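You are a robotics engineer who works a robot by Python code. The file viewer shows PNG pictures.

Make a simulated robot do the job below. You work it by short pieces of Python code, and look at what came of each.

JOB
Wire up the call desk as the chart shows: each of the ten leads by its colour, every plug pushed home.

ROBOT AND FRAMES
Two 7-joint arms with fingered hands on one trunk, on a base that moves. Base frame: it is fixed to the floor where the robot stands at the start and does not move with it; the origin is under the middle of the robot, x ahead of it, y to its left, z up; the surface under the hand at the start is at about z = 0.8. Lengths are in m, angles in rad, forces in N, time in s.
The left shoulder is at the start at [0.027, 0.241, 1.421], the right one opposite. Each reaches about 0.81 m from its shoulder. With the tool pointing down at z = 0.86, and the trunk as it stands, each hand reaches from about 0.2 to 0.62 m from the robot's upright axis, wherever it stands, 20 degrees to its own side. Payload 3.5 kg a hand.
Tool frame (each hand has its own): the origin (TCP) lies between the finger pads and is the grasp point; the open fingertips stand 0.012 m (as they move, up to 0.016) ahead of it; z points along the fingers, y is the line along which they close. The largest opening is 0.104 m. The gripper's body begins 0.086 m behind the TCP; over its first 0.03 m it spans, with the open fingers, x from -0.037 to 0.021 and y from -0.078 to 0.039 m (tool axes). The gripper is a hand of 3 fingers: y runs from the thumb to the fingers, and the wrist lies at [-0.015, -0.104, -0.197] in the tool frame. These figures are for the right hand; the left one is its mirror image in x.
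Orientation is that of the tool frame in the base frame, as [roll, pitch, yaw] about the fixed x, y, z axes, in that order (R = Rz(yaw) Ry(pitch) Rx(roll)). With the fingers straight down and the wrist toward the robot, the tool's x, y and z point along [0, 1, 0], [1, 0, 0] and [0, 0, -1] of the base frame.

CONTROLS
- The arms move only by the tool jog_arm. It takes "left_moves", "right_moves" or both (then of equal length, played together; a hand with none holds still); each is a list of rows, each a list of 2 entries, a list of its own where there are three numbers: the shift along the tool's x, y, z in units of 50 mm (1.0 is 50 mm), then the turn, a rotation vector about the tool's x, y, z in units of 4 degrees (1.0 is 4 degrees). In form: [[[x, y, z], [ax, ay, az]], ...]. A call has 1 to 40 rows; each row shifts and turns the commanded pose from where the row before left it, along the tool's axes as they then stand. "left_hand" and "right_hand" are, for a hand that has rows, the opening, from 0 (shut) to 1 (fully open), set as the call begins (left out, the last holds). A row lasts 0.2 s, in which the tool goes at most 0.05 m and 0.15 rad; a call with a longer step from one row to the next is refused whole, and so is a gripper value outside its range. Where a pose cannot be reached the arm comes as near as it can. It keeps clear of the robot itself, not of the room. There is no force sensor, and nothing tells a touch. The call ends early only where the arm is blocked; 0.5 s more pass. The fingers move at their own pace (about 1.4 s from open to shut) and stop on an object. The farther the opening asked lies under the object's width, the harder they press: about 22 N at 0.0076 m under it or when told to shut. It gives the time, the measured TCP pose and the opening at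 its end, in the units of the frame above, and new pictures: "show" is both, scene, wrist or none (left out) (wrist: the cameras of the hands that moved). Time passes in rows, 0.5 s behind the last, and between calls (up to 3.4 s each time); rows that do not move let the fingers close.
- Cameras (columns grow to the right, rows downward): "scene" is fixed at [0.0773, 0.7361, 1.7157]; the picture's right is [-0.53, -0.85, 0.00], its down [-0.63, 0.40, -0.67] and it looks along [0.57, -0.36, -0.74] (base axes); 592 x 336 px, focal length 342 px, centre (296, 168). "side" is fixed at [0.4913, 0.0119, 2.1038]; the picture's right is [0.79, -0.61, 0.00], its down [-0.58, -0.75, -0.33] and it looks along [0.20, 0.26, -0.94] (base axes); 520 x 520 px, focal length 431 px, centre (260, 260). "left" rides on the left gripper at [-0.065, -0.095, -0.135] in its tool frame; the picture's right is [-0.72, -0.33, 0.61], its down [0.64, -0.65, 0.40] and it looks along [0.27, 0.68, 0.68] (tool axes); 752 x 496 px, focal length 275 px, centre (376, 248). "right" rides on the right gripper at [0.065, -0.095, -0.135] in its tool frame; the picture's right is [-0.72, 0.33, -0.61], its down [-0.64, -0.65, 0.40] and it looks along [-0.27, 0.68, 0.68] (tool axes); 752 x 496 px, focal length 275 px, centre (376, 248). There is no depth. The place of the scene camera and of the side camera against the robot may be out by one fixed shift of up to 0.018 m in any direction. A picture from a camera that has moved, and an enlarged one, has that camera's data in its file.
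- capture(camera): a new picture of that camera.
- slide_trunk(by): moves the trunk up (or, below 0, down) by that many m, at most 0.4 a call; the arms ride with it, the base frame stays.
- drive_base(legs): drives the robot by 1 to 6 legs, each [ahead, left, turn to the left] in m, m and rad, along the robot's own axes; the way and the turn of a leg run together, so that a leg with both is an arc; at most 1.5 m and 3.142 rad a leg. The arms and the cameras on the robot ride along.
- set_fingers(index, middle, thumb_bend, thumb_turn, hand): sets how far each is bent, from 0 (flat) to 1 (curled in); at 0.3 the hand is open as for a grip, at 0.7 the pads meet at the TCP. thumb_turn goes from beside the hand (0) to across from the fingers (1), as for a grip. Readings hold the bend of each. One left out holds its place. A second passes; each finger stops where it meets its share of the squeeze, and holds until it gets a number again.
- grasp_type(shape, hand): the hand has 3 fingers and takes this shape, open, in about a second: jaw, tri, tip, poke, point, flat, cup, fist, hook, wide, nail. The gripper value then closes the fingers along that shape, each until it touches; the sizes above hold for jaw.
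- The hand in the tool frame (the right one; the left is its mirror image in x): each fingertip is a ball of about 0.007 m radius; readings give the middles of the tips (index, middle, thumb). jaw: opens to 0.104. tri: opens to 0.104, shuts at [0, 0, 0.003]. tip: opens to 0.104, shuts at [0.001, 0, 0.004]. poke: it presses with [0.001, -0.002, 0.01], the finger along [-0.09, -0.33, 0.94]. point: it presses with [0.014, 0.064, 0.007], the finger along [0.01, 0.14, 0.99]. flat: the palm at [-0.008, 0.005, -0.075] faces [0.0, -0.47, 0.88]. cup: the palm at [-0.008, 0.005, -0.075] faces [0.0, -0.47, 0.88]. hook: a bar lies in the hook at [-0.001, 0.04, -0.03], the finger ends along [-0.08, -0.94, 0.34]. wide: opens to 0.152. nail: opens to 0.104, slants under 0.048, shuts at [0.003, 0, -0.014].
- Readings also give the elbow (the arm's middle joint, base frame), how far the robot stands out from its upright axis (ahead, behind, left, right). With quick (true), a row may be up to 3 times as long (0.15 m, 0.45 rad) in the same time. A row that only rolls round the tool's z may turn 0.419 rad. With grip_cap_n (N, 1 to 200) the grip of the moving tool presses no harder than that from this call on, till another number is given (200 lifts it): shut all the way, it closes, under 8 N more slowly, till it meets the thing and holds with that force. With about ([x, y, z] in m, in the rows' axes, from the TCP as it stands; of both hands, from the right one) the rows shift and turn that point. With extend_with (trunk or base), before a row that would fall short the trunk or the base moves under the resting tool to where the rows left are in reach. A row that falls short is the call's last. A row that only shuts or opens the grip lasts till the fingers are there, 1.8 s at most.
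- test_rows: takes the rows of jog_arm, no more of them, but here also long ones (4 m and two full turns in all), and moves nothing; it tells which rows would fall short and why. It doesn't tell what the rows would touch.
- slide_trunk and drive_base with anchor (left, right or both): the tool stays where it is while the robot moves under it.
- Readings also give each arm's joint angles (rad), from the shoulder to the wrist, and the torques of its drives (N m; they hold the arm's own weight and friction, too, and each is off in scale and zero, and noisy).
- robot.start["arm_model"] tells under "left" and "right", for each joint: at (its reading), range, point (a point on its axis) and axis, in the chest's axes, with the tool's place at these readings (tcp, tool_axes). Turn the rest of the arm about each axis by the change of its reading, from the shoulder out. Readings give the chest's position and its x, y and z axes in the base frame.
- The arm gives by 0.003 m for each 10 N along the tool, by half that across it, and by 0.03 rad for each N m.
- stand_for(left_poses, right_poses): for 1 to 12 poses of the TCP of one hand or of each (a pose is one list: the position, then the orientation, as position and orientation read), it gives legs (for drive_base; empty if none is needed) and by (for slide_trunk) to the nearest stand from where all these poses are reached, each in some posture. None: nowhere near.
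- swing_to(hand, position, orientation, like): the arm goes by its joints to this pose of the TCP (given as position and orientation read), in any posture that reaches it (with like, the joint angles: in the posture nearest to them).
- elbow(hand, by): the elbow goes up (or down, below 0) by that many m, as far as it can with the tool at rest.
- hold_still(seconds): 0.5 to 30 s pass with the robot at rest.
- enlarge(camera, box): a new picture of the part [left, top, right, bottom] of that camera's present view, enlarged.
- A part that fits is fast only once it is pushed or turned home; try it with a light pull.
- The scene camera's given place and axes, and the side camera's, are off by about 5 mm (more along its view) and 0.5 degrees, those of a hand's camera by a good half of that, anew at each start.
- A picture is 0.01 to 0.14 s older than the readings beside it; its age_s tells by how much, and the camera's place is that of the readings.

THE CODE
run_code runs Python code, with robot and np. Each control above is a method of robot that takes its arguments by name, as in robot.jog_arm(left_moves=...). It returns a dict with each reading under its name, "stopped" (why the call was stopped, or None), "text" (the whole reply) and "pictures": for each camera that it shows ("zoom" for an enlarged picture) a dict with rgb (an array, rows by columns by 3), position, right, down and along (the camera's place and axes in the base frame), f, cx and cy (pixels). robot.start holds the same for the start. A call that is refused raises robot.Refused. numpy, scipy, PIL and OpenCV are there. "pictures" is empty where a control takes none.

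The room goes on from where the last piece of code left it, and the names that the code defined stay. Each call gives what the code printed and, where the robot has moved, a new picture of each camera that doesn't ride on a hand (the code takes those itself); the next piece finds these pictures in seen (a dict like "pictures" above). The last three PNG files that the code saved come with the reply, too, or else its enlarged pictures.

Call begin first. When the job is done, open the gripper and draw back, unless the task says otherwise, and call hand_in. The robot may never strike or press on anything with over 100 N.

Request:
begin()

```text
The code runs in /workdir/runs/start0.
clock: 0.0
left_position: [0.3282, 0.246, 1.0845]
left_orientation: [-3.141, 0.001, 1.57]
left_gripper_width: 0.1037
left_shape: jaw
left_bend: [0.3, 0.3, 0.3, 0.97]
left_fingertips: [[-0.0068, 0.0576, 0.0036], [0.0109, 0.0588, 0.0042], [0.0001, -0.0589, 0.0014]]
left_joint angles: [-0.147, 0.595, -0.192, 2.487, 0.243, -1.545, 0.572]
left_joint torques: [3.55, 3.96, 2.7, 4.17, -0.23, 0.54, 0.07]
left_elbow: [0.0121, 0.4027, 1.1707]
right_position: [0.55, -0.0987, 1.0786]
right_orientation: [3.139, 0.0, 1.571]
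right_gripper_width: 0.1036
right_shape: jaw
right_bend: [0.3, 0.3, 0.3, 0.97]
right_fingertips: [[0.0053, 0.0584, 0.0031], [-0.0115, 0.0586, 0.004], [0.0004, -0.0587, 0.0019]]
right_joint angles: [0.794, 0.283, -0.867, 1.513, 0.286, -1.389, 0.813]
right_joint torques: [12.93, -0.78, 4.52, 4.3, -0.57, 0.4, 0.05]
right_elbow: [0.2457, -0.3016, 1.2219]
trunk travel left (down, up): [-0.515, 0.239]
robot x, y, heading: [-0.0004, -0.0008, 0.0]
stands out: [0.626, 0.24, 0.475, 0.378]
chest position: [0.0062, 0.0015, 1.4203]
chest axes: [[0.9998, 0.0, -0.0189], [0.0, 1.0, 0.0], [0.0189, 0.0, 0.9998]]
at 0 s; pictures: scene, side
```

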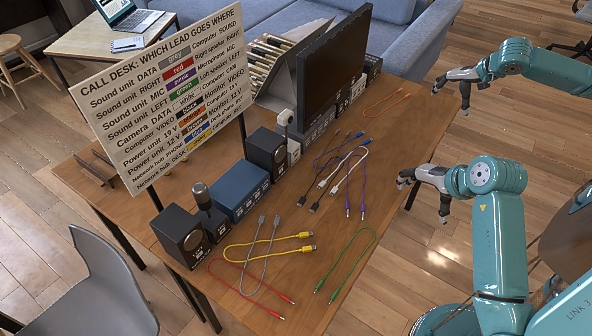

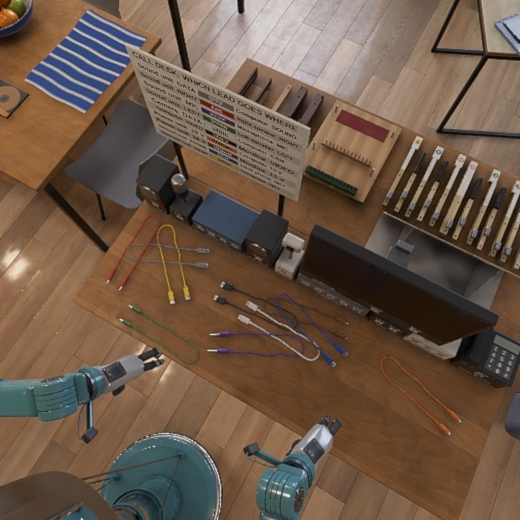

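```python
from PIL import Image
import os
def sv(p,name):
    Image.fromarray(np.asarray(p['rgb']).astype(np.uint8)).save(name)
r=robot.enlarge(camera='scene',box=[60,0,260,200]); sv(r['pictures']['zoom'],'a.png'); print(r['text'])
r=robot.enlarge(camera='scene',box=[140,120,320,280]); sv(r['pictures']['zoom'],'b.png')
r=robot.enlarge(camera='scene',box=[260,40,420,180]); sv(r['pictures']['zoom'],'c.png')
print(robot.start.keys())
print(robot.start['arm_model'])
```

```text
1.68 times; it has an f, cx and cy of its own
dict_keys(['stopped', 'text', 'clock', 'left_position', 'left_orientation', 'left_gripper_width', 'left_shape', 'left_bend', 'left_fingertips', 'left_joint angles', 'left_joint torques', 'left_elbow', 'right_position', 'right_orientation', 'right_gripper_width', 'right_shape', 'right_bend', 'right_fingertips', 'right_joint angles', 'right_joint torques', 'right_elbow', 'trunk travel left (down, up)', 'robot x, y, heading', 'stands out', 'chest position', 'chest axes', 'pictures', 'arm_model'])
{'left': {'at': [-0.14713, 0.59568, -0.19164, 2.48675, 0.2433, -1.54392, 0.57194], 'range': [[-1.15192, 2.96706], [-0.40143, 2.56563], [-2.56563, 2.56563], [0.03491, 2.51327], [-2.86234, 2.86234], [-2.00713, 2.00713], [-3.00197, 3.00197]], 'point': [[0.02, 0.1735, 0.0], [0.02, 0.2405, 0.0], [0.009, 0.2913, -0.0741], [0.0108, 0.4052, -0.2541], [0.0909, 0.3632, -0.2298], [0.2193, 0.2608, -0.1357], [0.2532, 0.2608, -0.179]], 'axis': [[0.0, -1.0, 0.0], [0.9892, 0.0, -0.1467], [0.1214, -0.5611, 0.8188], [-0.2692, -0.8126, -0.5169], [-0.6782, 0.541, -0.4973], [-0.426, -0.8409, -0.3338], [-0.6167, 0.0, 0.7872]], 'slides': [False, False, False, False, False, False, False], 'tcp': [0.3274, 0.2457, -0.3309], 'tool_axes': [[-0.0001, 1.0, -0.0001], [0.9998, 0.0001, 0.0188], [0.0188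, -0.0001, -0.9998]]}, 'right': {'at': [0.79447, 0.28239, -0.86725, 1.51355, 0.28606, -1.38876, 0.8135], 'range': [[-1.15192, 2.96706], [-0.40143, 2.56563], [-2.56563, 2.56563], [0.03491, 2.51327], [-2.86234, 2.86234], [-2.00713, 2.00713], [-3.00197, 3.00197]], 'point': [[0.02, -0.1735, 0.0], [0.02, -0.2405, 0.0], [0.082, -0.2657, -0.0609], [0.244, -0.3035, -0.194], [0.32, -0.249, -0.1894], [0.4417, -0.1136, -0.1376], [0.4757, -0.1136, -0.1809]], 'axis': [[0.0, -1.0, 0.0], [-0.7007, 0.0, -0.7135], [0.6852, -0.2787, -0.6729], [0.4057, -0.6213, 0.6704], [0.6431, 0.7152, 0.2737], [0.5724, -0.6864, 0.4485], [0.6166, -0.0002, -0.7873]], 'slides': [False, False, False, False, False, False, False], 'tcp': [0.5498, -0.0986, -0.3329], 'tool_axes': [[-0.0005, 1.0, -0.0006], [0.9998, 0.0005, 0.0187], [0.0187, -0.0006, -0.9998]]}}
at 0 s; pictures: a.png, b.png, c.png
```

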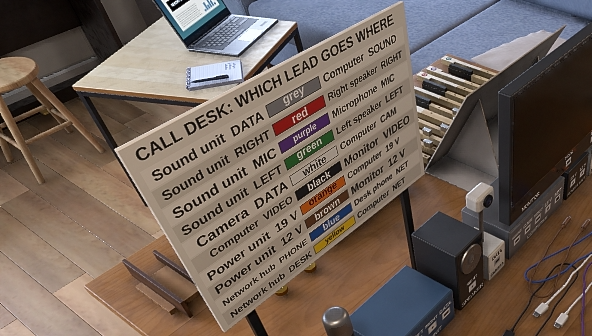

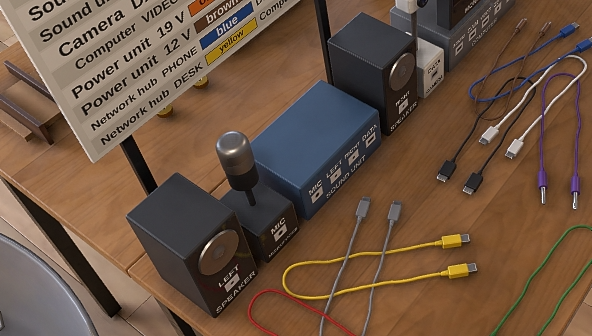

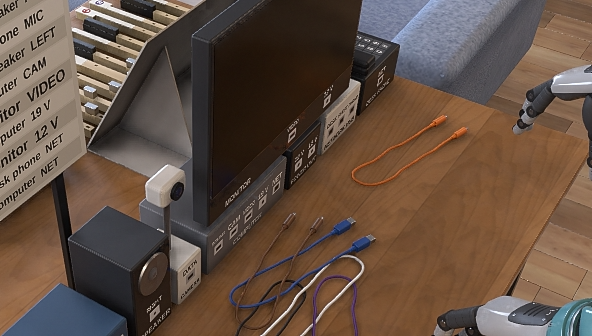

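```python
r=robot.enlarge(camera='scene',box=[100,50,250,190]); sv(r['pictures']['zoom'],'a.png'); print(r['text'])
r=robot.enlarge(camera='side',box=[90,190,250,370]); sv(r['pictures']['zoom'],'b.png')
r=robot.enlarge(camera='side',box=[195,240,375,400]); sv(r['pictures']['zoom'],'c.png')
print({k:(v if k!='rgb' else v.shape) for k,v in r['pictures']['zoom'].items()})
```

```text
2.40 times; it has an f, cx and cy of its own
{'position': array([0.4913, 0.0119, 2.1038]), 'right': array([ 0.7887, -0.6148,  0.    ]), 'down': array([-0.5809, -0.7452, -0.3275]), 'along': array([ 0.2014,  0.2583, -0.9448]), 'f': 1246.4, 'cx': 187.8, 'cy': 86.7, 'age_s': 0.096, 'rgb': (520, 520, 3)}
at 0 s; pictures: a.png, b.png, c.png
```

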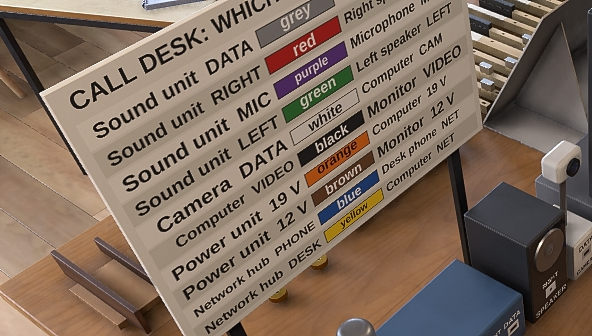

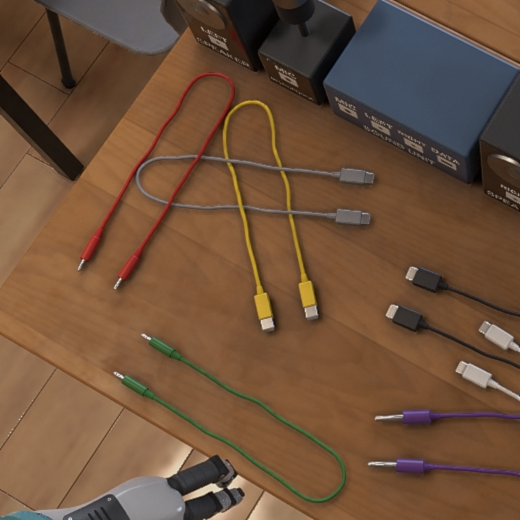

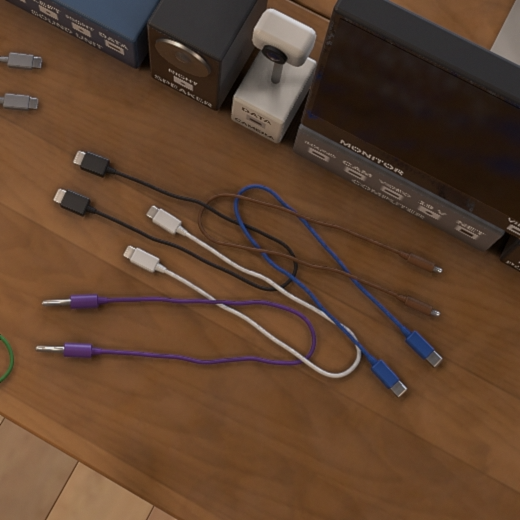

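```python
r=robot.capture(camera='left'); sv(r['pictures']['left'],'a.png'); print({k:(v if k!='rgb' else v.shape) for k,v in r['pictures']['left'].items()})
r=robot.capture(camera='right'); sv(r['pictures']['right'],'b.png'); print({k:(v if k!='rgb' else v.shape) for k,v in r['pictures']['right'].items()})
r=robot.enlarge(camera='side',box=[340,280,520,460]); sv(r['pictures']['zoom'],'c.png')
```

```text
{'position': array([0.2324, 0.1811, 1.2195]), 'right': array([-0.3268, -0.7191, -0.6133]), 'down': array([-0.6531,  0.6408, -0.4034]), 'along': array([ 0.6831,  0.2687, -0.6791]), 'f': 274.9, 'cx': 376.0, 'cy': 248.0, 'age_s': 0.034, 'rgb': (496, 752, 3)}
{'position': array([ 0.4559, -0.0333,  1.2136]), 'right': array([ 0.3262, -0.7196,  0.6131]), 'down': array([-0.6526, -0.6405, -0.4047]), 'along': array([ 0.6839, -0.2681, -0.6786]), 'f': 274.9, 'cx': 376.0, 'cy': 248.0, 'age_s': 0.016, 'rgb': (496, 752, 3)}
at 0 s; pictures: a.png, b.png, c.png
```

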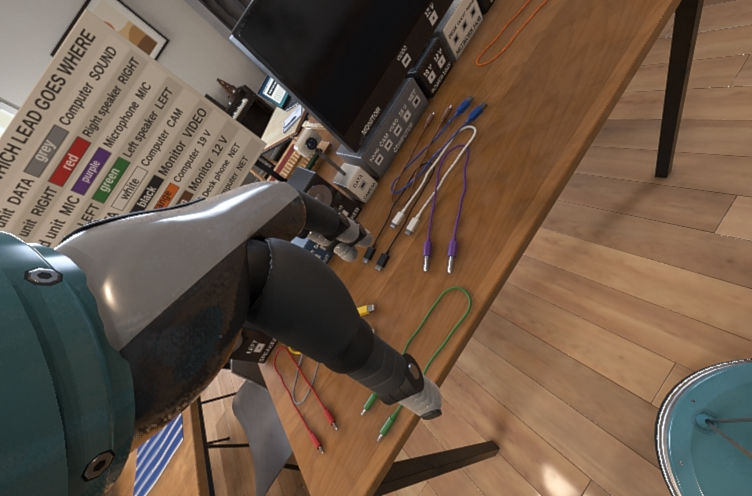

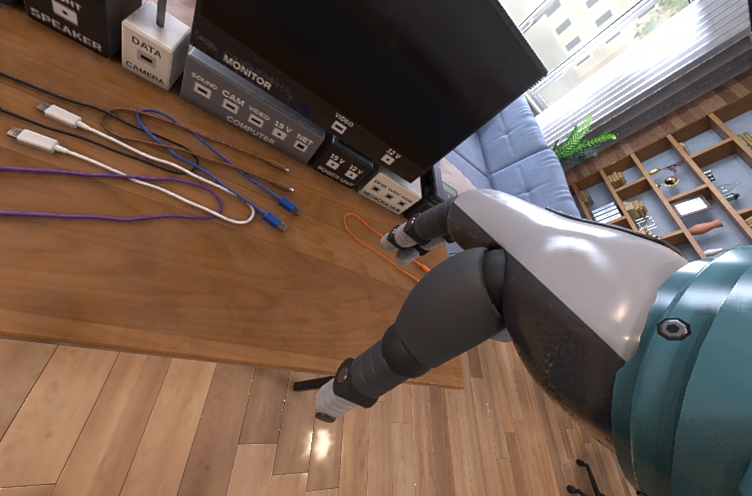

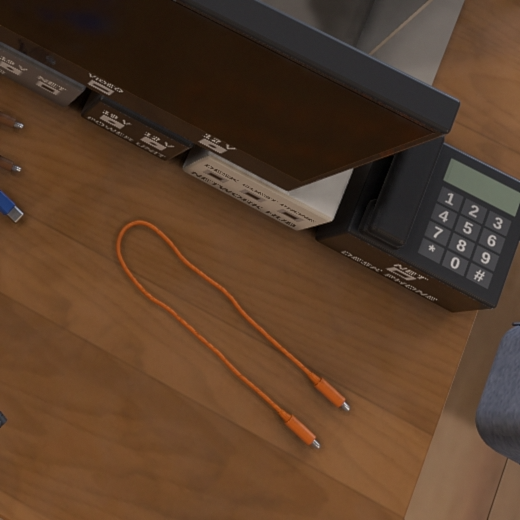

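```python
import time, cv2
from scipy.spatial.transform import Rotation as Ro
np.set_printoptions(precision=4,suppress=True,linewidth=160)
def ray(p,u,v):
    d=np.array(p['along'])+np.array(p['right'])*(u-p['cx'])/p['f']+np.array(p['down'])*(v-p['cy'])/p['f']
    return np.array(p['position']),d/np.linalg.norm(d)
def onz(p,u,v,z=0.8):
    o,d=ray(p,u,v); return o+d*(z-o[2])/d[2]
def proj(p,X):
    X=np.asarray(X)-np.array(p['position']); w=X@np.array(p['along'])
    return np.stack([p['cx']+p['f']*(X@np.array(p['right']))/w,p['cy']+p['f']*(X@np.array(p['down']))/w],-1)
def tri(obs):
    A=np.zeros((3,3));b=np.zeros(3)
    for p,u,v in obs:
        o,d=ray(p,u,v);M=np.eye(3)-np.outer(d,d);A+=M;b+=M@o
    X=np.linalg.solve(A,b)
    res=[np.linalg.norm(np.cross(X-ray(p,u,v)[0],ray(p,u,v)[1])) for p,u,v in obs]
    return X,np.array(res)
S0=robot.start['pictures']['side'];C0=robot.start['pictures']['scene']
for n,(u,v) in dict(tblL=(74,300),tblR=(478,519),spkL=(143,200),spkLb=(166,214),phoneR=(508,389),phoneL=(449,362),comp=(297,283),redp=(109,280),orange=(460,420),blue=(345,353),far=(248,59)).items():
    print(n,onz(S0,u,v))
```

```text
tblL [0.2339 0.6193 0.8   ]
tblR [ 0.7782 -0.559   0.8   ]
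spkL [0.5903 0.7784 0.8   ]
spkLb [0.6224 0.6878 0.8   ]
phoneR [ 1.0928 -0.3857  0.8   ]
phoneL [ 1.0137 -0.2269  0.8   ]
comp [0.8139 0.2366 0.8   ]
redp [0.3533 0.6081 0.8   ]
orange [ 0.9212 -0.3587  0.8   ]
blue [ 0.7886 -0.0183  0.8   ]
far [1.2321 1.0366 0.8   ]
at 0 s; pictures: none, as the robot has not moved
```

```python
ST=dict(robot.start)
def upd(r):
    for k,v in r.items():
        if k not in('pictures','text','stopped'): ST[k]=v
    if r.get('stopped'): print('STOPPED:',r['stopped'])
    return r
def pose(h):
    return np.array(ST[h+'_position'],float),Ro.from_euler('xyz',ST[h+'_orientation']).as_matrix()
def rows_between(p0,R0,p1,R1,step=0.03,astep=0.12,n=None):
    w=Ro.from_matrix(R0.T@R1).as_rotvec()
    if n is None: n=max(1,int(np.ceil(max(np.linalg.norm(p1-p0)/step,np.linalg.norm(w)/astep))))
    rows=[];R=R0.copy();dR=Ro.from_rotvec(w/n).as_matrix()
    for i in range(n):
        rows.append([list(map(float,R.T@((p1-p0)/n)/0.05)),list(map(float,np.degrees(w/n)/4))]);R=R@dR
    return rows
for z in (0.1,0.2,0.3):
    print(z,[onz(S0,u,v,z) for u,v in [(180,433),(222,490),(120,455)]])
r=robot.enlarge(camera='side',box=[0,300,300,520]); sv(r['pictures']['zoom'],'a.png')
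r=robot.enlarge(camera='scene',box=[380,120,592,336]); sv(r['pictures']['zoom'],'b.png')
th=np.radians(24.2)
A=np.array([np.cos(th),np.sin(th),0]);B=np.array([-np.sin(th),np.cos(th),0]);Z=np.array([0,0,1.])
RD=np.stack([A,B,Z],1)
def Rg(hand,yaw=0,tilt=0):
    # plug axis at yaw (deg, desk frame); hand leaned back by tilt; wrist on its own side
    s=1 if hand=='right' else -1
    f=RD@np.array([np.cos(np.radians(yaw)),np.sin(np.radians(yaw)),0]); l=np.cross(Z,f)
    z=f*np.sin(np.radians(tilt))-Z*np.cos(np.radians(tilt)); y=s*l; x=np.cross(y,z)
    return np.stack([x,y,z],1)
def P6(p,R): return list(map(float,p))+list(map(float,Ro.from_matrix(R).as_euler('xyz')))
for t in (0,20,35,50):
    try:
        r=robot.stand_for(right_poses=[P6(RD@np.array([0.82,-0.3,0.83]),Rg('right',0,t))]); print(t,r['text'])
    except Exception as e: print(e)
```

```text
0.1 [array([0.1602, 0.1487, 0.1   ]), array([ 0.1731, -0.14  ,  0.1   ]), array([-0.0902,  0.2337,  0.1   ])]
0.2 [array([0.1767, 0.1419, 0.2   ]), array([ 0.1889, -0.1324,  0.2   ]), array([-0.0612,  0.2226,  0.2   ])]
0.3 [array([0.1933, 0.135 , 0.3   ]), array([ 0.2048, -0.1248,  0.3   ]), array([-0.0321,  0.2116,  0.3   ])]
0 legs: [[0.375, 0.0, 0.0], [0.0, 0.0, 0.262]]
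by: -0.3
20 legs: [[0.375, 0.0, 0.0]]
by: -0.3
35 legs: [[0.3, 0.075, 0.0]]
by: -0.3
50 legs: [[0.15, 0.075, 0.0]]
by: -0.5
at 0 s; pictures: scene, side, a.png, b.png
```

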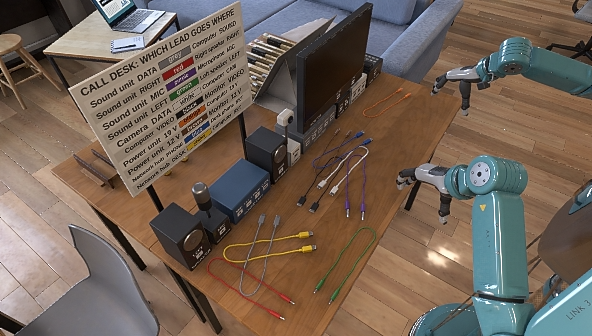

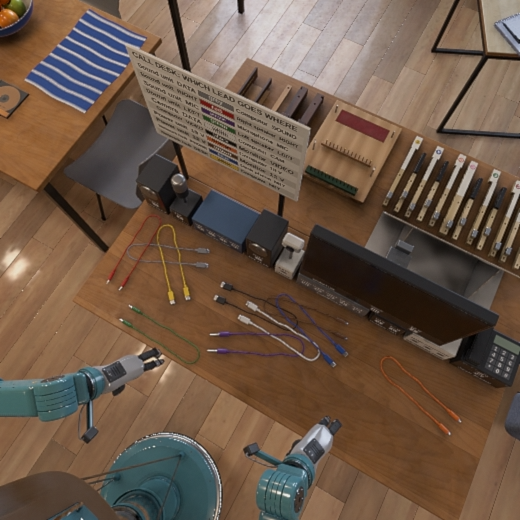

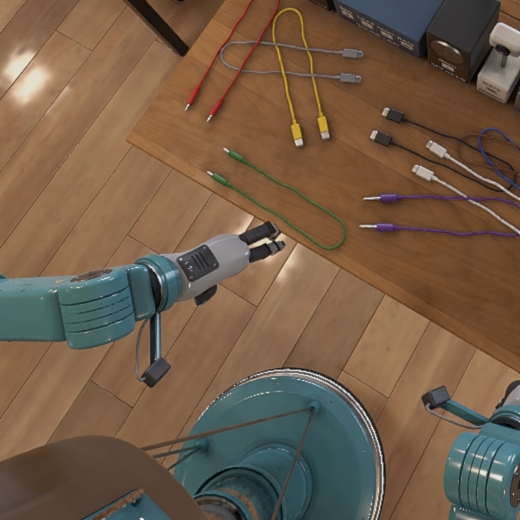

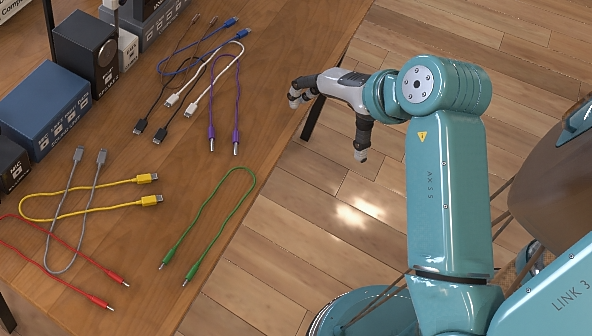

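```python
def jog(h,rows,grip=None,**kw):
    r=None
    for i in range(0,len(rows),40):
        a={h+'_moves':rows[i:i+40]}
        if grip is not None: a[h+'_hand']=float(grip)
        r=upd(robot.jog_arm(**a,**kw))
        if r.get('stopped'): break
    return r
def err(h,p,R):
    p0,R0=pose(h); return np.linalg.norm(p0-p),np.linalg.norm(Ro.from_matrix(R0.T@R).as_rotvec())
def goto(h,p,R=None,step=0.03,astep=0.12,grip=None,fix=1,tol=0.0007,**kw):
    p=np.array(p,float)
    p0,R0=pose(h)
    if R is None: R=R0
    r=jog(h,rows_between(p0,R0,p,R,step,astep),grip,**kw)
    for i in range(fix):
        e=err(h,p,R)
        if r.get('stopped') or e[0]>0.01 or e[1]>0.06: print('goto short',h,e,r['text'][:200]);break
        if e[0]<tol and e[1]<0.008: break
        p0,R0=pose(h); r=jog(h,rows_between(p0,R0,p,R,step,astep))
    return r
D=lambda X: np.asarray(X)@RD      # world -> desk
W=lambda *x: RD@np.array(x[0] if len(x)==1 else x,float)
t0=time.time()
r=goto('right',[0.33,-0.246,1.085]); print(r['text'])
r=upd(robot.drive_base(legs=[[0,0,float(th)],[0.18,0,0]])); print(r['text']); print(time.time()-t0)
```

```text
clock: 2.9
left_position: [0.3283, 0.2461, 1.0845]
left_orientation: [-3.141, 0.001, 1.57]
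left_gripper_width: 0.1037
left_shape: jaw
left_bend: [0.3, 0.3, 0.3, 0.97]
left_fingertips: [[-0.0068, 0.0576, 0.0036], [0.0109, 0.0588, 0.0042], [0.0001, -0.0589, 0.0014]]
left_joint angles: [-0.147, 0.595, -0.192, 2.487, 0.244, -1.545, 0.572]
left_joint torques: [3.54, 3.81, 2.72, 4.24, -0.24, 0.56, 0.02]
left_elbow: [0.0121, 0.4027, 1.1707]
right_position: [0.3303, -0.2486, 1.087]
right_orientation: [3.139, 0.0, 1.571]
right_gripper_width: 0.104
right_shape: jaw
right_bend: [0.3, 0.3, 0.3, 0.97]
right_fingertips: [[0.0053, 0.0584, 0.0031], [-0.0115, 0.0586, 0.004], [0.0004, -0.0587, 0.0019]]
right_joint angles: [0.148, 1.056, -0.63, 2.484, 0.333, -1.393, 1.075]
right_joint torques: [5.05, 6.29, 4.87, 3.85, -0.55, 0.36, 0.05]
right_elbow: [0.0727, -0.4959, 1.2609]
right joints allow a turn about the tool's z of: [0.524, -4.363]
trunk travel left (down, up): [-0.515, 0.239]
robot x, y, heading: [-0.0004, -0.0008, 0.0]
stands out: [0.406, 0.24, 0.475, 0.565]
chest position: [0.0063, 0.0016, 1.42]
chest axes: [[0.9998, 0.0, -0.019], [0.0, 1.0, -0.0001], [0.019, 0.0001, 0.9998]]
clock: 6.0
left_position: [0.3503, 0.4359, 1.0829]
left_orientation: [-3.141, 0.0, 2.008]
left_gripper_width: 0.1037
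left_shape: jaw
left_bend: [0.3, 0.3, 0.3, 0.97]
left_fingertips: [[-0.0068, 0.0576, 0.0036], [0.0109, 0.0588, 0.0042], [0.0001, -0.0589, 0.0014]]
left_joint angles: [-0.147, 0.595, -0.192, 2.487, 0.244, -1.545, 0.572]
left_joint torques: [3.74, 4.03, 2.74, 4.19, -0.22, 0.47, 0.03]
left_elbow: [-0.0057, 0.4439, 1.1678]
right_position: [0.5605, -0.0106, 1.0856]
right_orientation: [-3.14, -0.001, 2.009]
right_gripper_width: 0.104
right_shape: jaw
right_bend: [0.3, 0.3, 0.3, 0.97]
right_fingertips: [[0.0053, 0.0584, 0.0031], [-0.0115, 0.0586, 0.004], [0.0004, -0.0587, 0.0019]]
right_joint angles: [0.148, 1.056, -0.63, 2.482, 0.333, -1.393, 1.073]
right_joint torques: [5.74, 6.04, 4.49, 3.52, -0.55, 0.25, 0.05]
right_elbow: [0.4311, -0.3425, 1.263]
trunk travel left (down, up): [-0.515, 0.239]
robot x, y, heading: [0.1577, 0.0748, 0.437]
stands out: [0.407, 0.24, 0.475, 0.566]
chest position: [0.164, 0.0772, 1.4199]
chest axes: [[0.9054, 0.4242, -0.0197], [-0.4243, 0.9055, 0.0], [0.0179, 0.0084, 0.9998]]
3.935692548751831
at 6 s; pictures: scene, side
```

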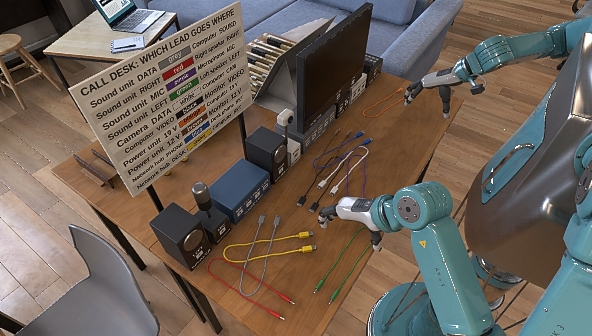

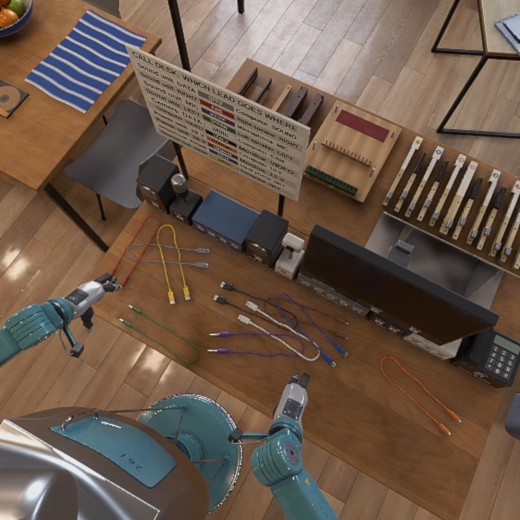

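```python
from scipy.optimize import least_squares
AM=robot.start['arm_model']
def fk(h,q,pts=False):
    m=AM[h];R=np.eye(3);t=np.zeros(3);P=[]
    for i in range(7):
        ax=np.array(m['axis'][i]);ax=ax/np.linalg.norm(ax);p=np.array(m['point'][i])
        P.append(R@p+t)
        Ri=Ro.from_rotvec(ax*(q[i]-m['at'][i])).as_matrix()
        t=R@(p-Ri@p)+t;R=R@Ri
    p=R@np.array(m['tcp'])+t;Rt=R@np.array(m['tool_axes']).T
    return (p,Rt,np.array(P)) if pts else (p,Rt)
def chest(): return np.array(ST['chest position']),np.array(ST['chest axes']).T
for h in('left','right'):
    c,Rc=chest();p,R=fk(h,ST[h+'_joint angles']);print(c+Rc@p,pose(h)[0],Ro.from_matrix((Rc@R).T@pose(h)[1]).as_rotvec())
def ik(h,p,R,c=None,Rc=None,q0=None,tries=1,w=0.02):
    if c is None: c,Rc=chest()
    pl=Rc.T@(p-c);Rl=Rc.T@R;rg=np.array(AM[h]['range']);mid=rg.mean(1);hw=(rg[:,1]-rg[:,0])/2
    def f(q):
        a,b=fk(h,q);return np.r_[(a-pl)*10,Ro.from_matrix(b.T@Rl).as_rotvec()*2,w*((q-mid)/hw)**3]
    best=None
    for k in range(tries):
        s=np.array(q0 if q0 is not None else ST[h+'_joint angles']) if k==0 else mid+hw*np.random.uniform(-.6,.6,7)
        s=np.clip(s,rg[:,0]+1e-3,rg[:,1]-1e-3)
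        o=least_squares(f,s,bounds=(rg[:,0],rg[:,1]),max_nfev=60)
        if best is None or o.cost<best.cost: best=o
    q=best.x;return q,np.linalg.norm(best.fun[:6]),np.min(np.minimum(q-rg[:,0],rg[:,1]-q))
t0=time.time()
for cz in (1.42,1.3,1.2,1.1):
  for tilt in (0,25,45):
    out=[]
    for (a,b) in [(0.82,-0.2),(0.82,0.0),(0.6,-0.2),(0.6,0)]:
        q,e,m=ik('right',W(a,b,0.82),Rg('right',0,tilt),W(0.2,0,cz),RD)
        out.append((round(e,3),round(m,2)))
    print(cz,tilt,out,q)
print(time.time()-t0)
```

```text
[0.3501 0.4354 1.0825] [0.3503 0.4359 1.0829] [-0.0015  0.0009  0.0008]
[ 0.5612 -0.0104  1.0835] [ 0.5605 -0.0106  1.0856] [-0.0016  0.0039  0.0007]
1.42 0 [(np.float64(1.146), np.float64(0.16)), (np.float64(1.281), np.float64(0.16)), (np.float64(0.0), np.float64(0.62)), (np.float64(0.001), np.float64(0.33))] [ 0.6812 -0.0734 -1.0585  0.3921  1.5224 -0.7904 -1.6117]
1.42 25 [(np.float64(0.773), np.float64(0.16)), (np.float64(0.93), np.float64(0.16)), (np.float64(0.0), np.float64(0.94)), (np.float64(0.0), np.float64(0.6))] [ 0.4834  0.2004 -1.2361  1.0093  0.9757 -0.3466 -1.1474]
1.42 45 [(np.float64(0.632), np.float64(0.16)), (np.float64(0.8), np.float64(0.16)), (np.float64(0.0), np.float64(0.99)), (np.float64(0.0), np.float64(0.6))] [ 0.3289  0.2031 -1.197   1.0325 -0.6273 -0.1018  0.1085]
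1.3 0 [(np.float64(0.677), np.float64(0.16)), (np.float64(0.781), np.float64(0.16)), (np.float64(0.0), np.float64(0.93)), (np.float64(0.0), np.float64(0.69))] [ 0.7331  0.2843 -1.194   1.2479  1.2891 -0.9311 -0.9002]
1.3 25 [(np.float64(0.207), np.float64(0.17)), (np.float64(0.323), np.float64(0.17)), (np.float64(0.0), np.float64(0.85)), (np.float64(0.0), np.float64(0.78))] [ 0.5003  0.3819 -1.1314  1.5812  0.6649 -0.727  -0.7344]
1.3 45 [(np.float64(0.001), np.float64(0.41)), (np.float64(0.077), np.float64(0.17)), (np.float64(0.0), np.float64(0.78)), (np.float64(0.0), np.float64(0.79))] [ 0.3081  0.3931 -1.1025  1.6486  0.0931 -0.5188 -0.5905]
1.2 0 [(np.float64(0.418), np.float64(0.16)), (np.float64(0.507), np.float64(0.16)), (np.float64(0.0), np.float64(0.88)), (np.float64(0.0), np.float64(0.8))] [ 0.9152  0.4004 -1.252   1.5436  1.3355 -1.0312 -0.6281]
1.2 25 [(np.float64(0.0), np.float64(0.61)), (np.float64(0.002), np.float64(0.32)), (np.float64(0.0), np.float64(0.56)), (np.float64(0.0), np.float64(0.64))] [ 0.6926  0.4772 -1.1841  1.8712  0.7065 -0.9364 -0.4981]
1.2 45 [(np.float64(0.0), np.float64(0.88)), (np.float64(0.0), np.float64(0.58)), (np.float64(0.0), np.float64(0.44)), (np.float64(0.0), np.float64(0.53))] [ 0.4052  0.4621 -1.0767  1.9806  0.2061 -0.832  -0.5759]
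1.1 0 [(np.float64(0.273), np.float64(0.16)), (np.float64(0.354), np.float64(0.16)), (np.float64(0.0), np.float64(0.73)), (np.float64(0.0), np.float64(0.81))] [ 1.1562  0.4591 -1.297   1.7019  1.4791 -1.1014 -0.4498]
1.1 25 [(np.float64(0.0), np.float64(0.87)), (np.float64(0.0), np.float64(0.51)), (np.float64(0.0), np.float64(0.38)), (np.float64(0.0), np.float64(0.47))] [ 1.0294  0.5402 -1.2958  2.0453  0.8765 -1.0384 -0.267 ]
1.1 45 [(np.float64(0.0), np.float64(1.02)), (np.float64(0.0), np.float64(0.68)), (np.float64(0.0), np.float64(0.21)), (np.float64(0.0), np.float64(0.31))] [ 0.7374  0.53   -1.1972  2.2048  0.3493 -1.0749 -0.3481]
2.9669349193573
at 6 s; pictures: none, as the robot has not moved
```

```python
for h in('left','right'): r=upd(robot.grasp_type(shape='nail',hand=h))
for h,s in(('right',-1),('left',1)):
    p0,R0=pose(h)
    rows=rows_between(p0,R0,W(0.64,0.17*s,1.15),Rg(h,0,35))
    print(robot.test_rows(**{h+'_moves':rows})['text'])
    r=goto(h,W(0.64,0.17*s,1.15),Rg(h,0,35),grip=0.3)
r=upd(robot.slide_trunk(by=-0.2));print(r['text'])
for h,n in(('left','a'),('right','b')): sv(robot.capture(camera=h)['pictures'][h],n+'.png')
```

```text
every row is in reach
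right fingertips at the last pose, as now bent (base frame): [[0.631, 0.161, 1.147], [0.638, 0.097, 1.192], [0.679, 0.054, 1.148]]
every row is in reach
left fingertips at the last pose, as now bent (base frame): [[0.538, 0.364, 1.149], [0.495, 0.413, 1.194], [0.49, 0.471, 1.149]]
clock: 19.6
left_position: [0.5161, 0.42, 0.9507]
left_orientation: [-3.136, -0.607, 0.421]
left_gripper_width: 0.0315
left_shape: nail
left_bend: [0.7, 0.93, 0.5, 1.0]
left_fingertips: [[-0.0022, 0.023, -0.014], [0.0095, -0.0046, -0.0468], [-0.0025, -0.0237, -0.0143]]
left_joint angles: [0.681, 0.904, -0.707, 2.142, 1.107, -0.986, -0.888]
left_joint torques: [8.28, 3.86, 5.48, 2.31, 0.01, 0.79, 0.0]
left_elbow: [0.13, 0.5725, 1.0636]
right_position: [0.6522, 0.1067, 0.9527]
right_orientation: [-3.139, 0.612, -2.719]
right_gripper_width: 0.0315
right_shape: nail
right_bend: [0.7, 0.93, 0.5, 1.0]
right_fingertips: [[0.0025, 0.0226, -0.0145], [-0.0089, -0.0046, -0.0466], [0.002, -0.0235, -0.015]]
right_joint angles: [0.754, 1.051, -0.836, 2.187, 1.121, -0.85, -0.806]
right_joint torques: [7.97, 4.15, 5.47, 2.3, -0.22, 0.68, -0.01]
right_elbow: [0.5263, -0.2973, 1.0945]
trunk travel left (down, up): [-0.315, 0.439]
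robot x, y, heading: [0.158, 0.075, 0.437]
stands out: [0.478, 0.24, 0.542, 0.566]
chest position: [0.1943, 0.0903, 1.2227]
chest axes: [[0.8996, 0.4215, -0.1143], [-0.4243, 0.9055, 0.0], [0.1035, 0.0485, 0.9934]]
at 20 s; pictures: scene, side, a.png, b.png
```

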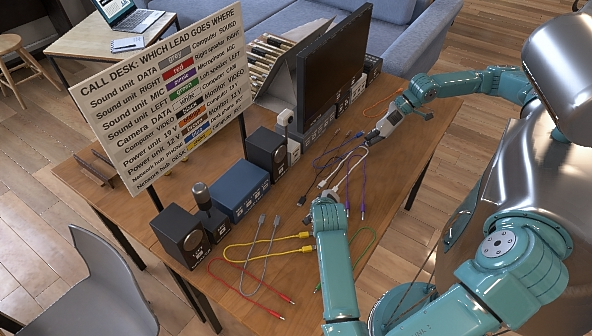

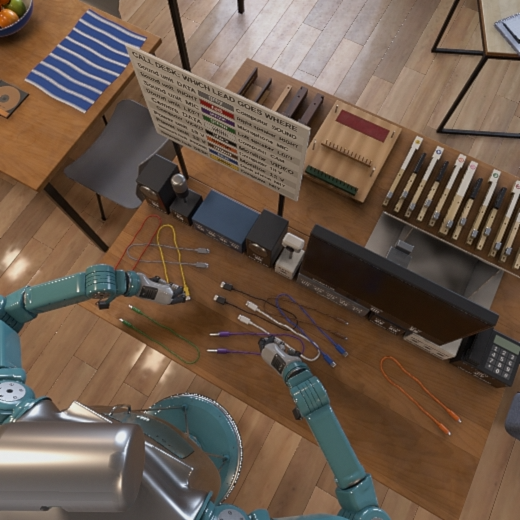

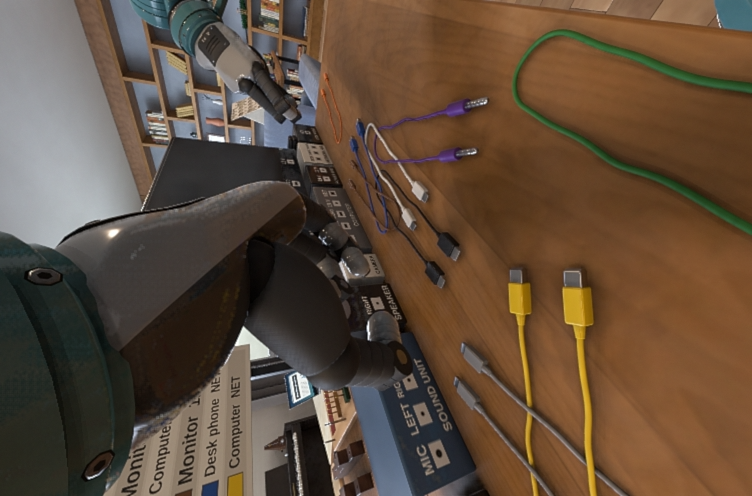

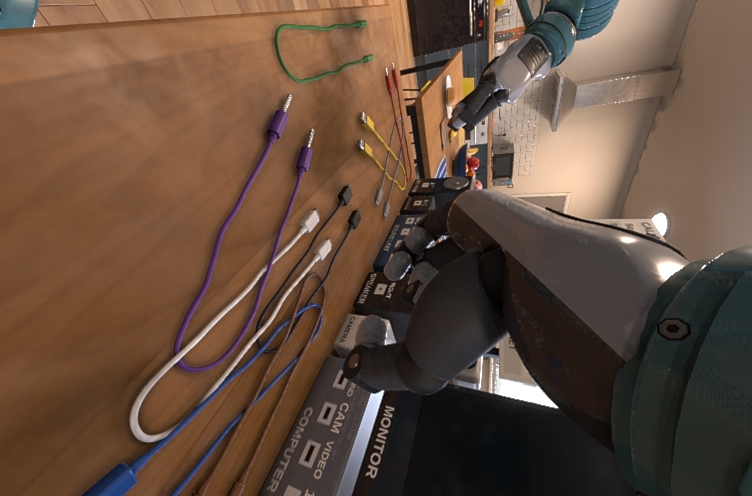

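```python
from PIL import ImageDraw, ImageFont
FONT=ImageFont.load_default(size=12)
SIZE={'left':(752,496),'right':(752,496),'scene':(592,336),'side':(520,520)}
NOM={'left':dict(p=np.array([-0.065,-0.095,-0.135])),'right':dict(p=np.array([0.065,-0.095,-0.135]))}
CAL={c:np.zeros(6) for c in SIZE}   # correction in the camera's own axes: shift, rotation
def fixcam(p,cam):
    q=dict(p);q['cam']=cam
    R=np.stack([p['right'],p['down'],p['along']],1).astype(float);U,_,V=np.linalg.svd(R);R=U@V
    q['R0']=R;q['p0']=np.array(p['position'],float)
    return recal(q)
def recal(q):
    c=CAL[q['cam']];R=q['R0']@Ro.from_rotvec(c[3:]).as_matrix()
    q['position']=q['p0']+q['R0']@c[:3];q['right'],q['down'],q['along']=R.T
    return q
def cap(cam):
    r=robot.capture(camera=cam);return fixcam(r['pictures'][cam],cam)
def zoom(cam,box):
    w,h=SIZE[cam];l,t,r_,b=box
    l=max(0,min(w-8,l));t=max(0,min(h-8,t));r_=min(w,max(l+8,r_));b=min(h,max(t+8,b))
    r=robot.enlarge(camera=cam,box=[int(np.floor(l)),int(np.floor(t)),int(np.ceil(r_)),int(np.ceil(b))]);return fixcam(r['pictures']['zoom'],cam)
def zoom_pts(cam,pts,base=None,pad=2):
    if base is None: base=cap(cam)
    uv=proj(base,np.array(pts));return zoom(cam,[*(uv.min(0)-pad),*(uv.max(0)+pad)])
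def sample(p,X):
    uv=proj(p,X.reshape(-1,3)).reshape(X.shape[:2]+(2,)).astype(np.float32)-0.5
    bad=((X-p['position'])@p['along'])<=0.005;uv[bad]=-100
    return cv2.remap(np.asarray(p['rgb']).astype(np.uint8),uv[...,0],uv[...,1],cv2.INTER_CUBIC)
def virt(p,X,half,n=600,up=Z,asp=1.0):
    o=p['position'];d=X-o;L=np.linalg.norm(d);d=d/L;rt=np.cross(d,up);rt/=np.linalg.norm(rt);dn=np.cross(d,rt)
    m=int(n*asp);f=n/2/(half/L);q=dict(position=o,right=rt,down=dn,along=d,f=f,cx=n/2,cy=m/2,cam=p['cam'])
    if p.get('rgb') is not None:
        u,v=np.meshgrid(np.arange(n)+.5-n/2,np.arange(m)+.5-m/2)
        q['rgb']=sample(p,o+d+u[...,None]/f*rt+v[...,None]/f*dn)
    return q
def look(cam,X,half=0.04,n=600,up=Z,asp=0.75,base=None):
    if base is None: base=cap(cam)
    X=np.array(X,float);q=virt({**base,'rgb':None},X,half,n,up,asp)
    z=zoom_pts(cam,[X+sx*half*q['right']+sy*half*asp*q['down'] for sx in(-1,1) for sy in(-1,1)],base)
    q=virt(z,X,half,n,up,asp);q['src']=z;return q
def ticks(img,step=50,gam=1.0):
    a=np.asarray(img)
    if gam!=1: a=(255*(a/255.)**gam)
    im=Image.fromarray(a.astype(np.uint8));d=ImageDraw.Draw(im);w,h=im.size
    for x in range(0,w,step): d.line([x,0,x,6],fill='yellow');d.text((x+2,5),str(x),fill='yellow',font=FONT) if x%(2*step)==0 else 0
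    for y in range(0,h,step): d.line([0,y,6,y],fill='yellow');d.text((7,y-6),str(y),fill='yellow',font=FONT) if y%(2*step)==0 and y else 0
    return im
def mont(ims,name,cols=2):
    ims=[i if isinstance(i,Image.Image) else Image.fromarray(np.asarray(i['rgb'] if isinstance(i,dict) else i).astype(np.uint8)) for i in ims]
    w=max(i.size[0] for i in ims);h=max(i.size[1] for i in ims);rows=-(-len(ims)//cols)
    M=Image.new('RGB',(w*min(cols,len(ims)),h*rows))
    for k,i in enumerate(ims): M.paste(i,((k%cols)*w,(k//cols)*h))
    M.save(name)
b=cap('left');ims=[]
for u,v in[(548,290),(470,370),(443,258),(470,128)]:
    ims.append(look('left',onz(b,u,v,0.803),0.04,base=b))
mont(ims,'a.png')
b=cap('right');ims=[]
for u,v in[(293,135),(318,232),(350,205),(320,440)]:
    ims.append(look('right',onz(b,u,v,0.803) if u!=320 else W(0.85,-0.19,0.83),0.04 if u!=320 else 0.07,base=b))
mont(ims,'b.png')
```

```text
at 20 s; pictures: a.png, b.png
```

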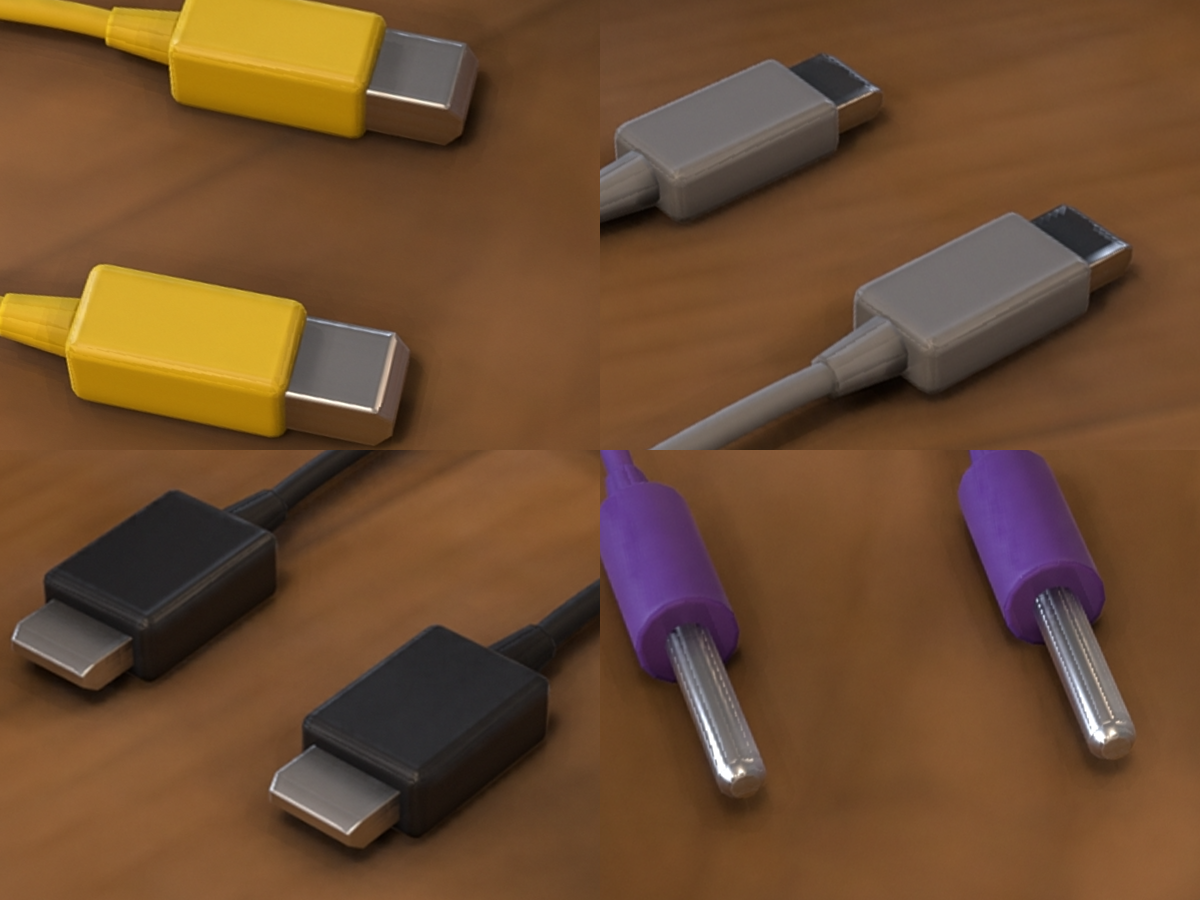

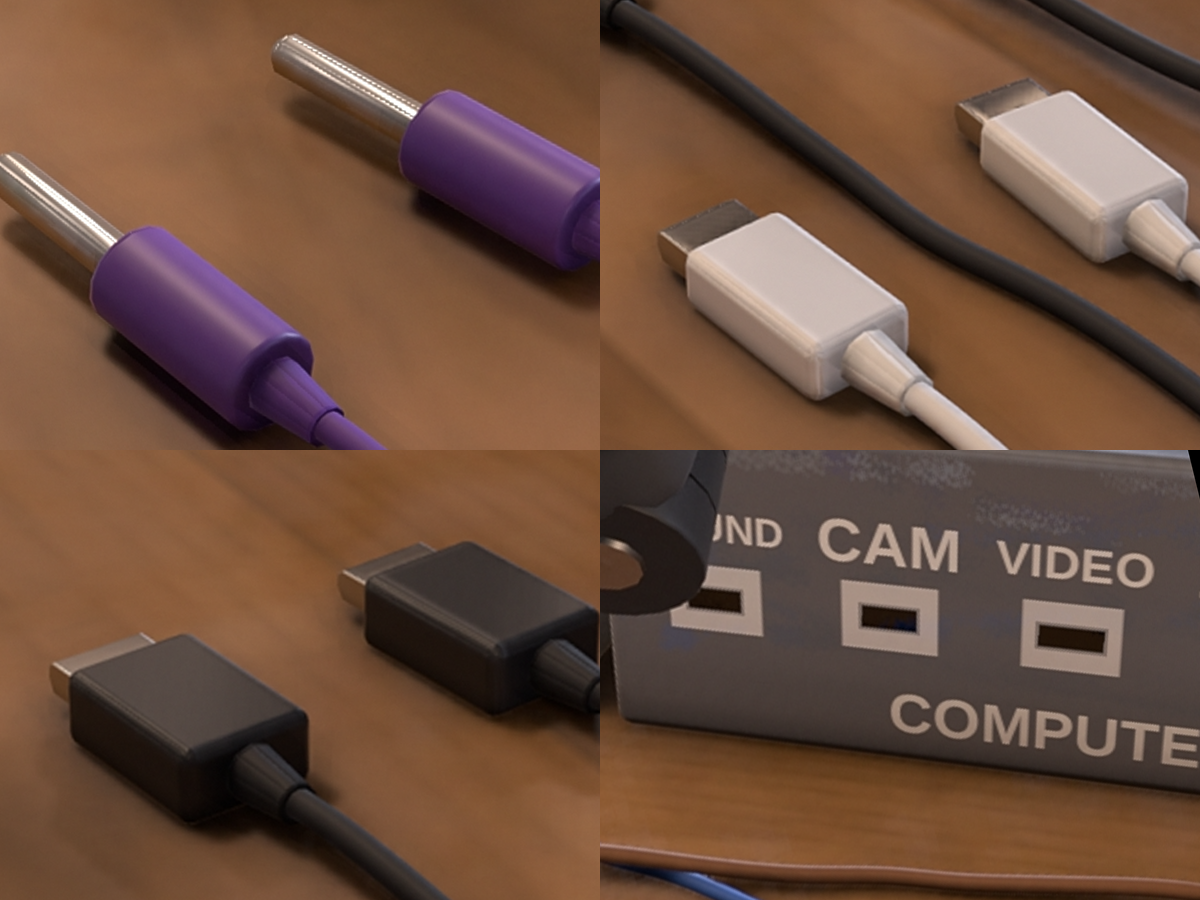

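```python
HM=np.array([(335,385),(350,315),(380,255),(405,225),(455,185),(545,200),(695,250),(752,240),(752,496),(615,496),(605,415),(505,350),(440,400)],np.float32)
def free(cam,base,X,m=6):
    if (X-base['position'])@base['along']<0.02: return False
    u,v=proj(base,X);w,h=SIZE[cam]
    if not(m<u<w-m and m<v<h-m): return False
    if cam in('left','right'):
        if cam=='left':u=752-u
        return cv2.pointPolygonTest(HM,(float(u),float(v)),True)<-m
    return True
VIEWS=[]
def survey(cam,a0=0.85,span=0.14):
    base=cap(cam);bc=D(base['position'])[1];n=0;vid=len(VIEWS);zs=[]
    for b in np.arange(-0.77,0.46,span):
        if abs(b-bc)>0.36: continue
        pts=[W(a0,b+s*span*0.6,z) for s in(-1,1) for z in(0.8,0.9)]
        if sum(free(cam,base,W(a0,b+s*span*0.35,0.835)) for s in(-1,0,1))>=1:
            z=zoom_pts(cam,pts,base);z['b']=b;zs.append(z)
    VIEWS.append(dict(cam=cam,base=base,zs=zs));return len(zs)
def ortho(p,o,ex,ey,w,h,res):
    nx,ny=int(round(w/res)),int(round(h/res));u,v=np.meshgrid((np.arange(nx)+.5)*res,(np.arange(ny)+.5)*res)
    return sample(p,o+u[...,None]*ex+v[...,None]*ey)
goto('left',W(0.6,0.3,1.0),Rg('left',0,35),fix=0)
for (a,b,z,yaw,tilt) in [(0.70,-0.22,0.95,0,60),(0.70,-0.30,0.93,-30,55),(0.72,-0.12,0.98,-25,40),(0.68,-0.05,0.93,10,65),(0.72,0.03,0.95,-20,60),(0.70,-0.40,0.95,-35,60),(0.66,-0.2,1.02,20,50)]:
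    r=goto('right',W(a,b,z),Rg('right',yaw,tilt),fix=0);print(err('right',W(a,b,z),Rg('right',yaw,tilt)),survey('right'))
goto('right',W(0.6,-0.3,1.0),Rg('right',0,35),fix=0)
for (a,b,z,yaw,tilt) in [(0.70,0.22,0.95,0,60),(0.70,0.30,0.93,30,55),(0.72,0.12,0.98,25,40),(0.68,0.05,0.93,-10,65),(0.72,-0.03,0.95,20,60),(0.70,0.36,0.95,35,60),(0.66,0.2,1.02,-20,50)]:
    r=goto('left',W(a,b,z),Rg('left',yaw,tilt),fix=0);print(err('left',W(a,b,z),Rg('left',yaw,tilt)),survey('left'))
goto('left',W(0.6,0.3,1.0),Rg('left',0,35),fix=0)
ims=[ortho(V['base'],W(0.85,0.48,0.92),-B,-Z,1.3,0.13,0.001) for V in VIEWS]
mont(ims[:7],'a.png',1);mont(ims[7:],'b.png',1)
```

```text
(np.float64(0.00379706688465601), np.float64(0.007012363316366489)) 3
(np.float64(0.0036849430625488446), np.float64(0.00267204020590634)) 4
(np.float64(0.004356199687327007), np.float64(0.003160772363737757)) 4
(np.float64(0.002662846163920865), np.float64(0.0024341659500108433)) 2
(np.float64(0.004410093423992734), np.float64(0.003786140528776294)) 4
(np.float64(0.0036237307653590733), np.float64(0.006279367406909703)) 5
(np.float64(0.004728345959391957), np.float64(0.0049588321655920755)) 2
(np.float64(0.00520167721865318), np.float64(0.003511174917733294)) 3
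(np.float64(0.0023337148094413466), np.float64(0.005130830589798584)) 3
(np.float64(0.005319712511880938), np.float64(0.004037536810929004)) 5
(np.float64(0.003898169820844908), np.float64(0.00898473024182909)) 2
(np.float64(0.0037400206898851704), np.float64(0.007285403211401804)) 4
(np.float64(0.004526683243330017), np.float64(0.010489832462005555)) 3
(np.float64(0.0019875768344427497), np.float64(0.012175262517900387)) 2
at 51 s; pictures: scene, side, a.png, b.png
```

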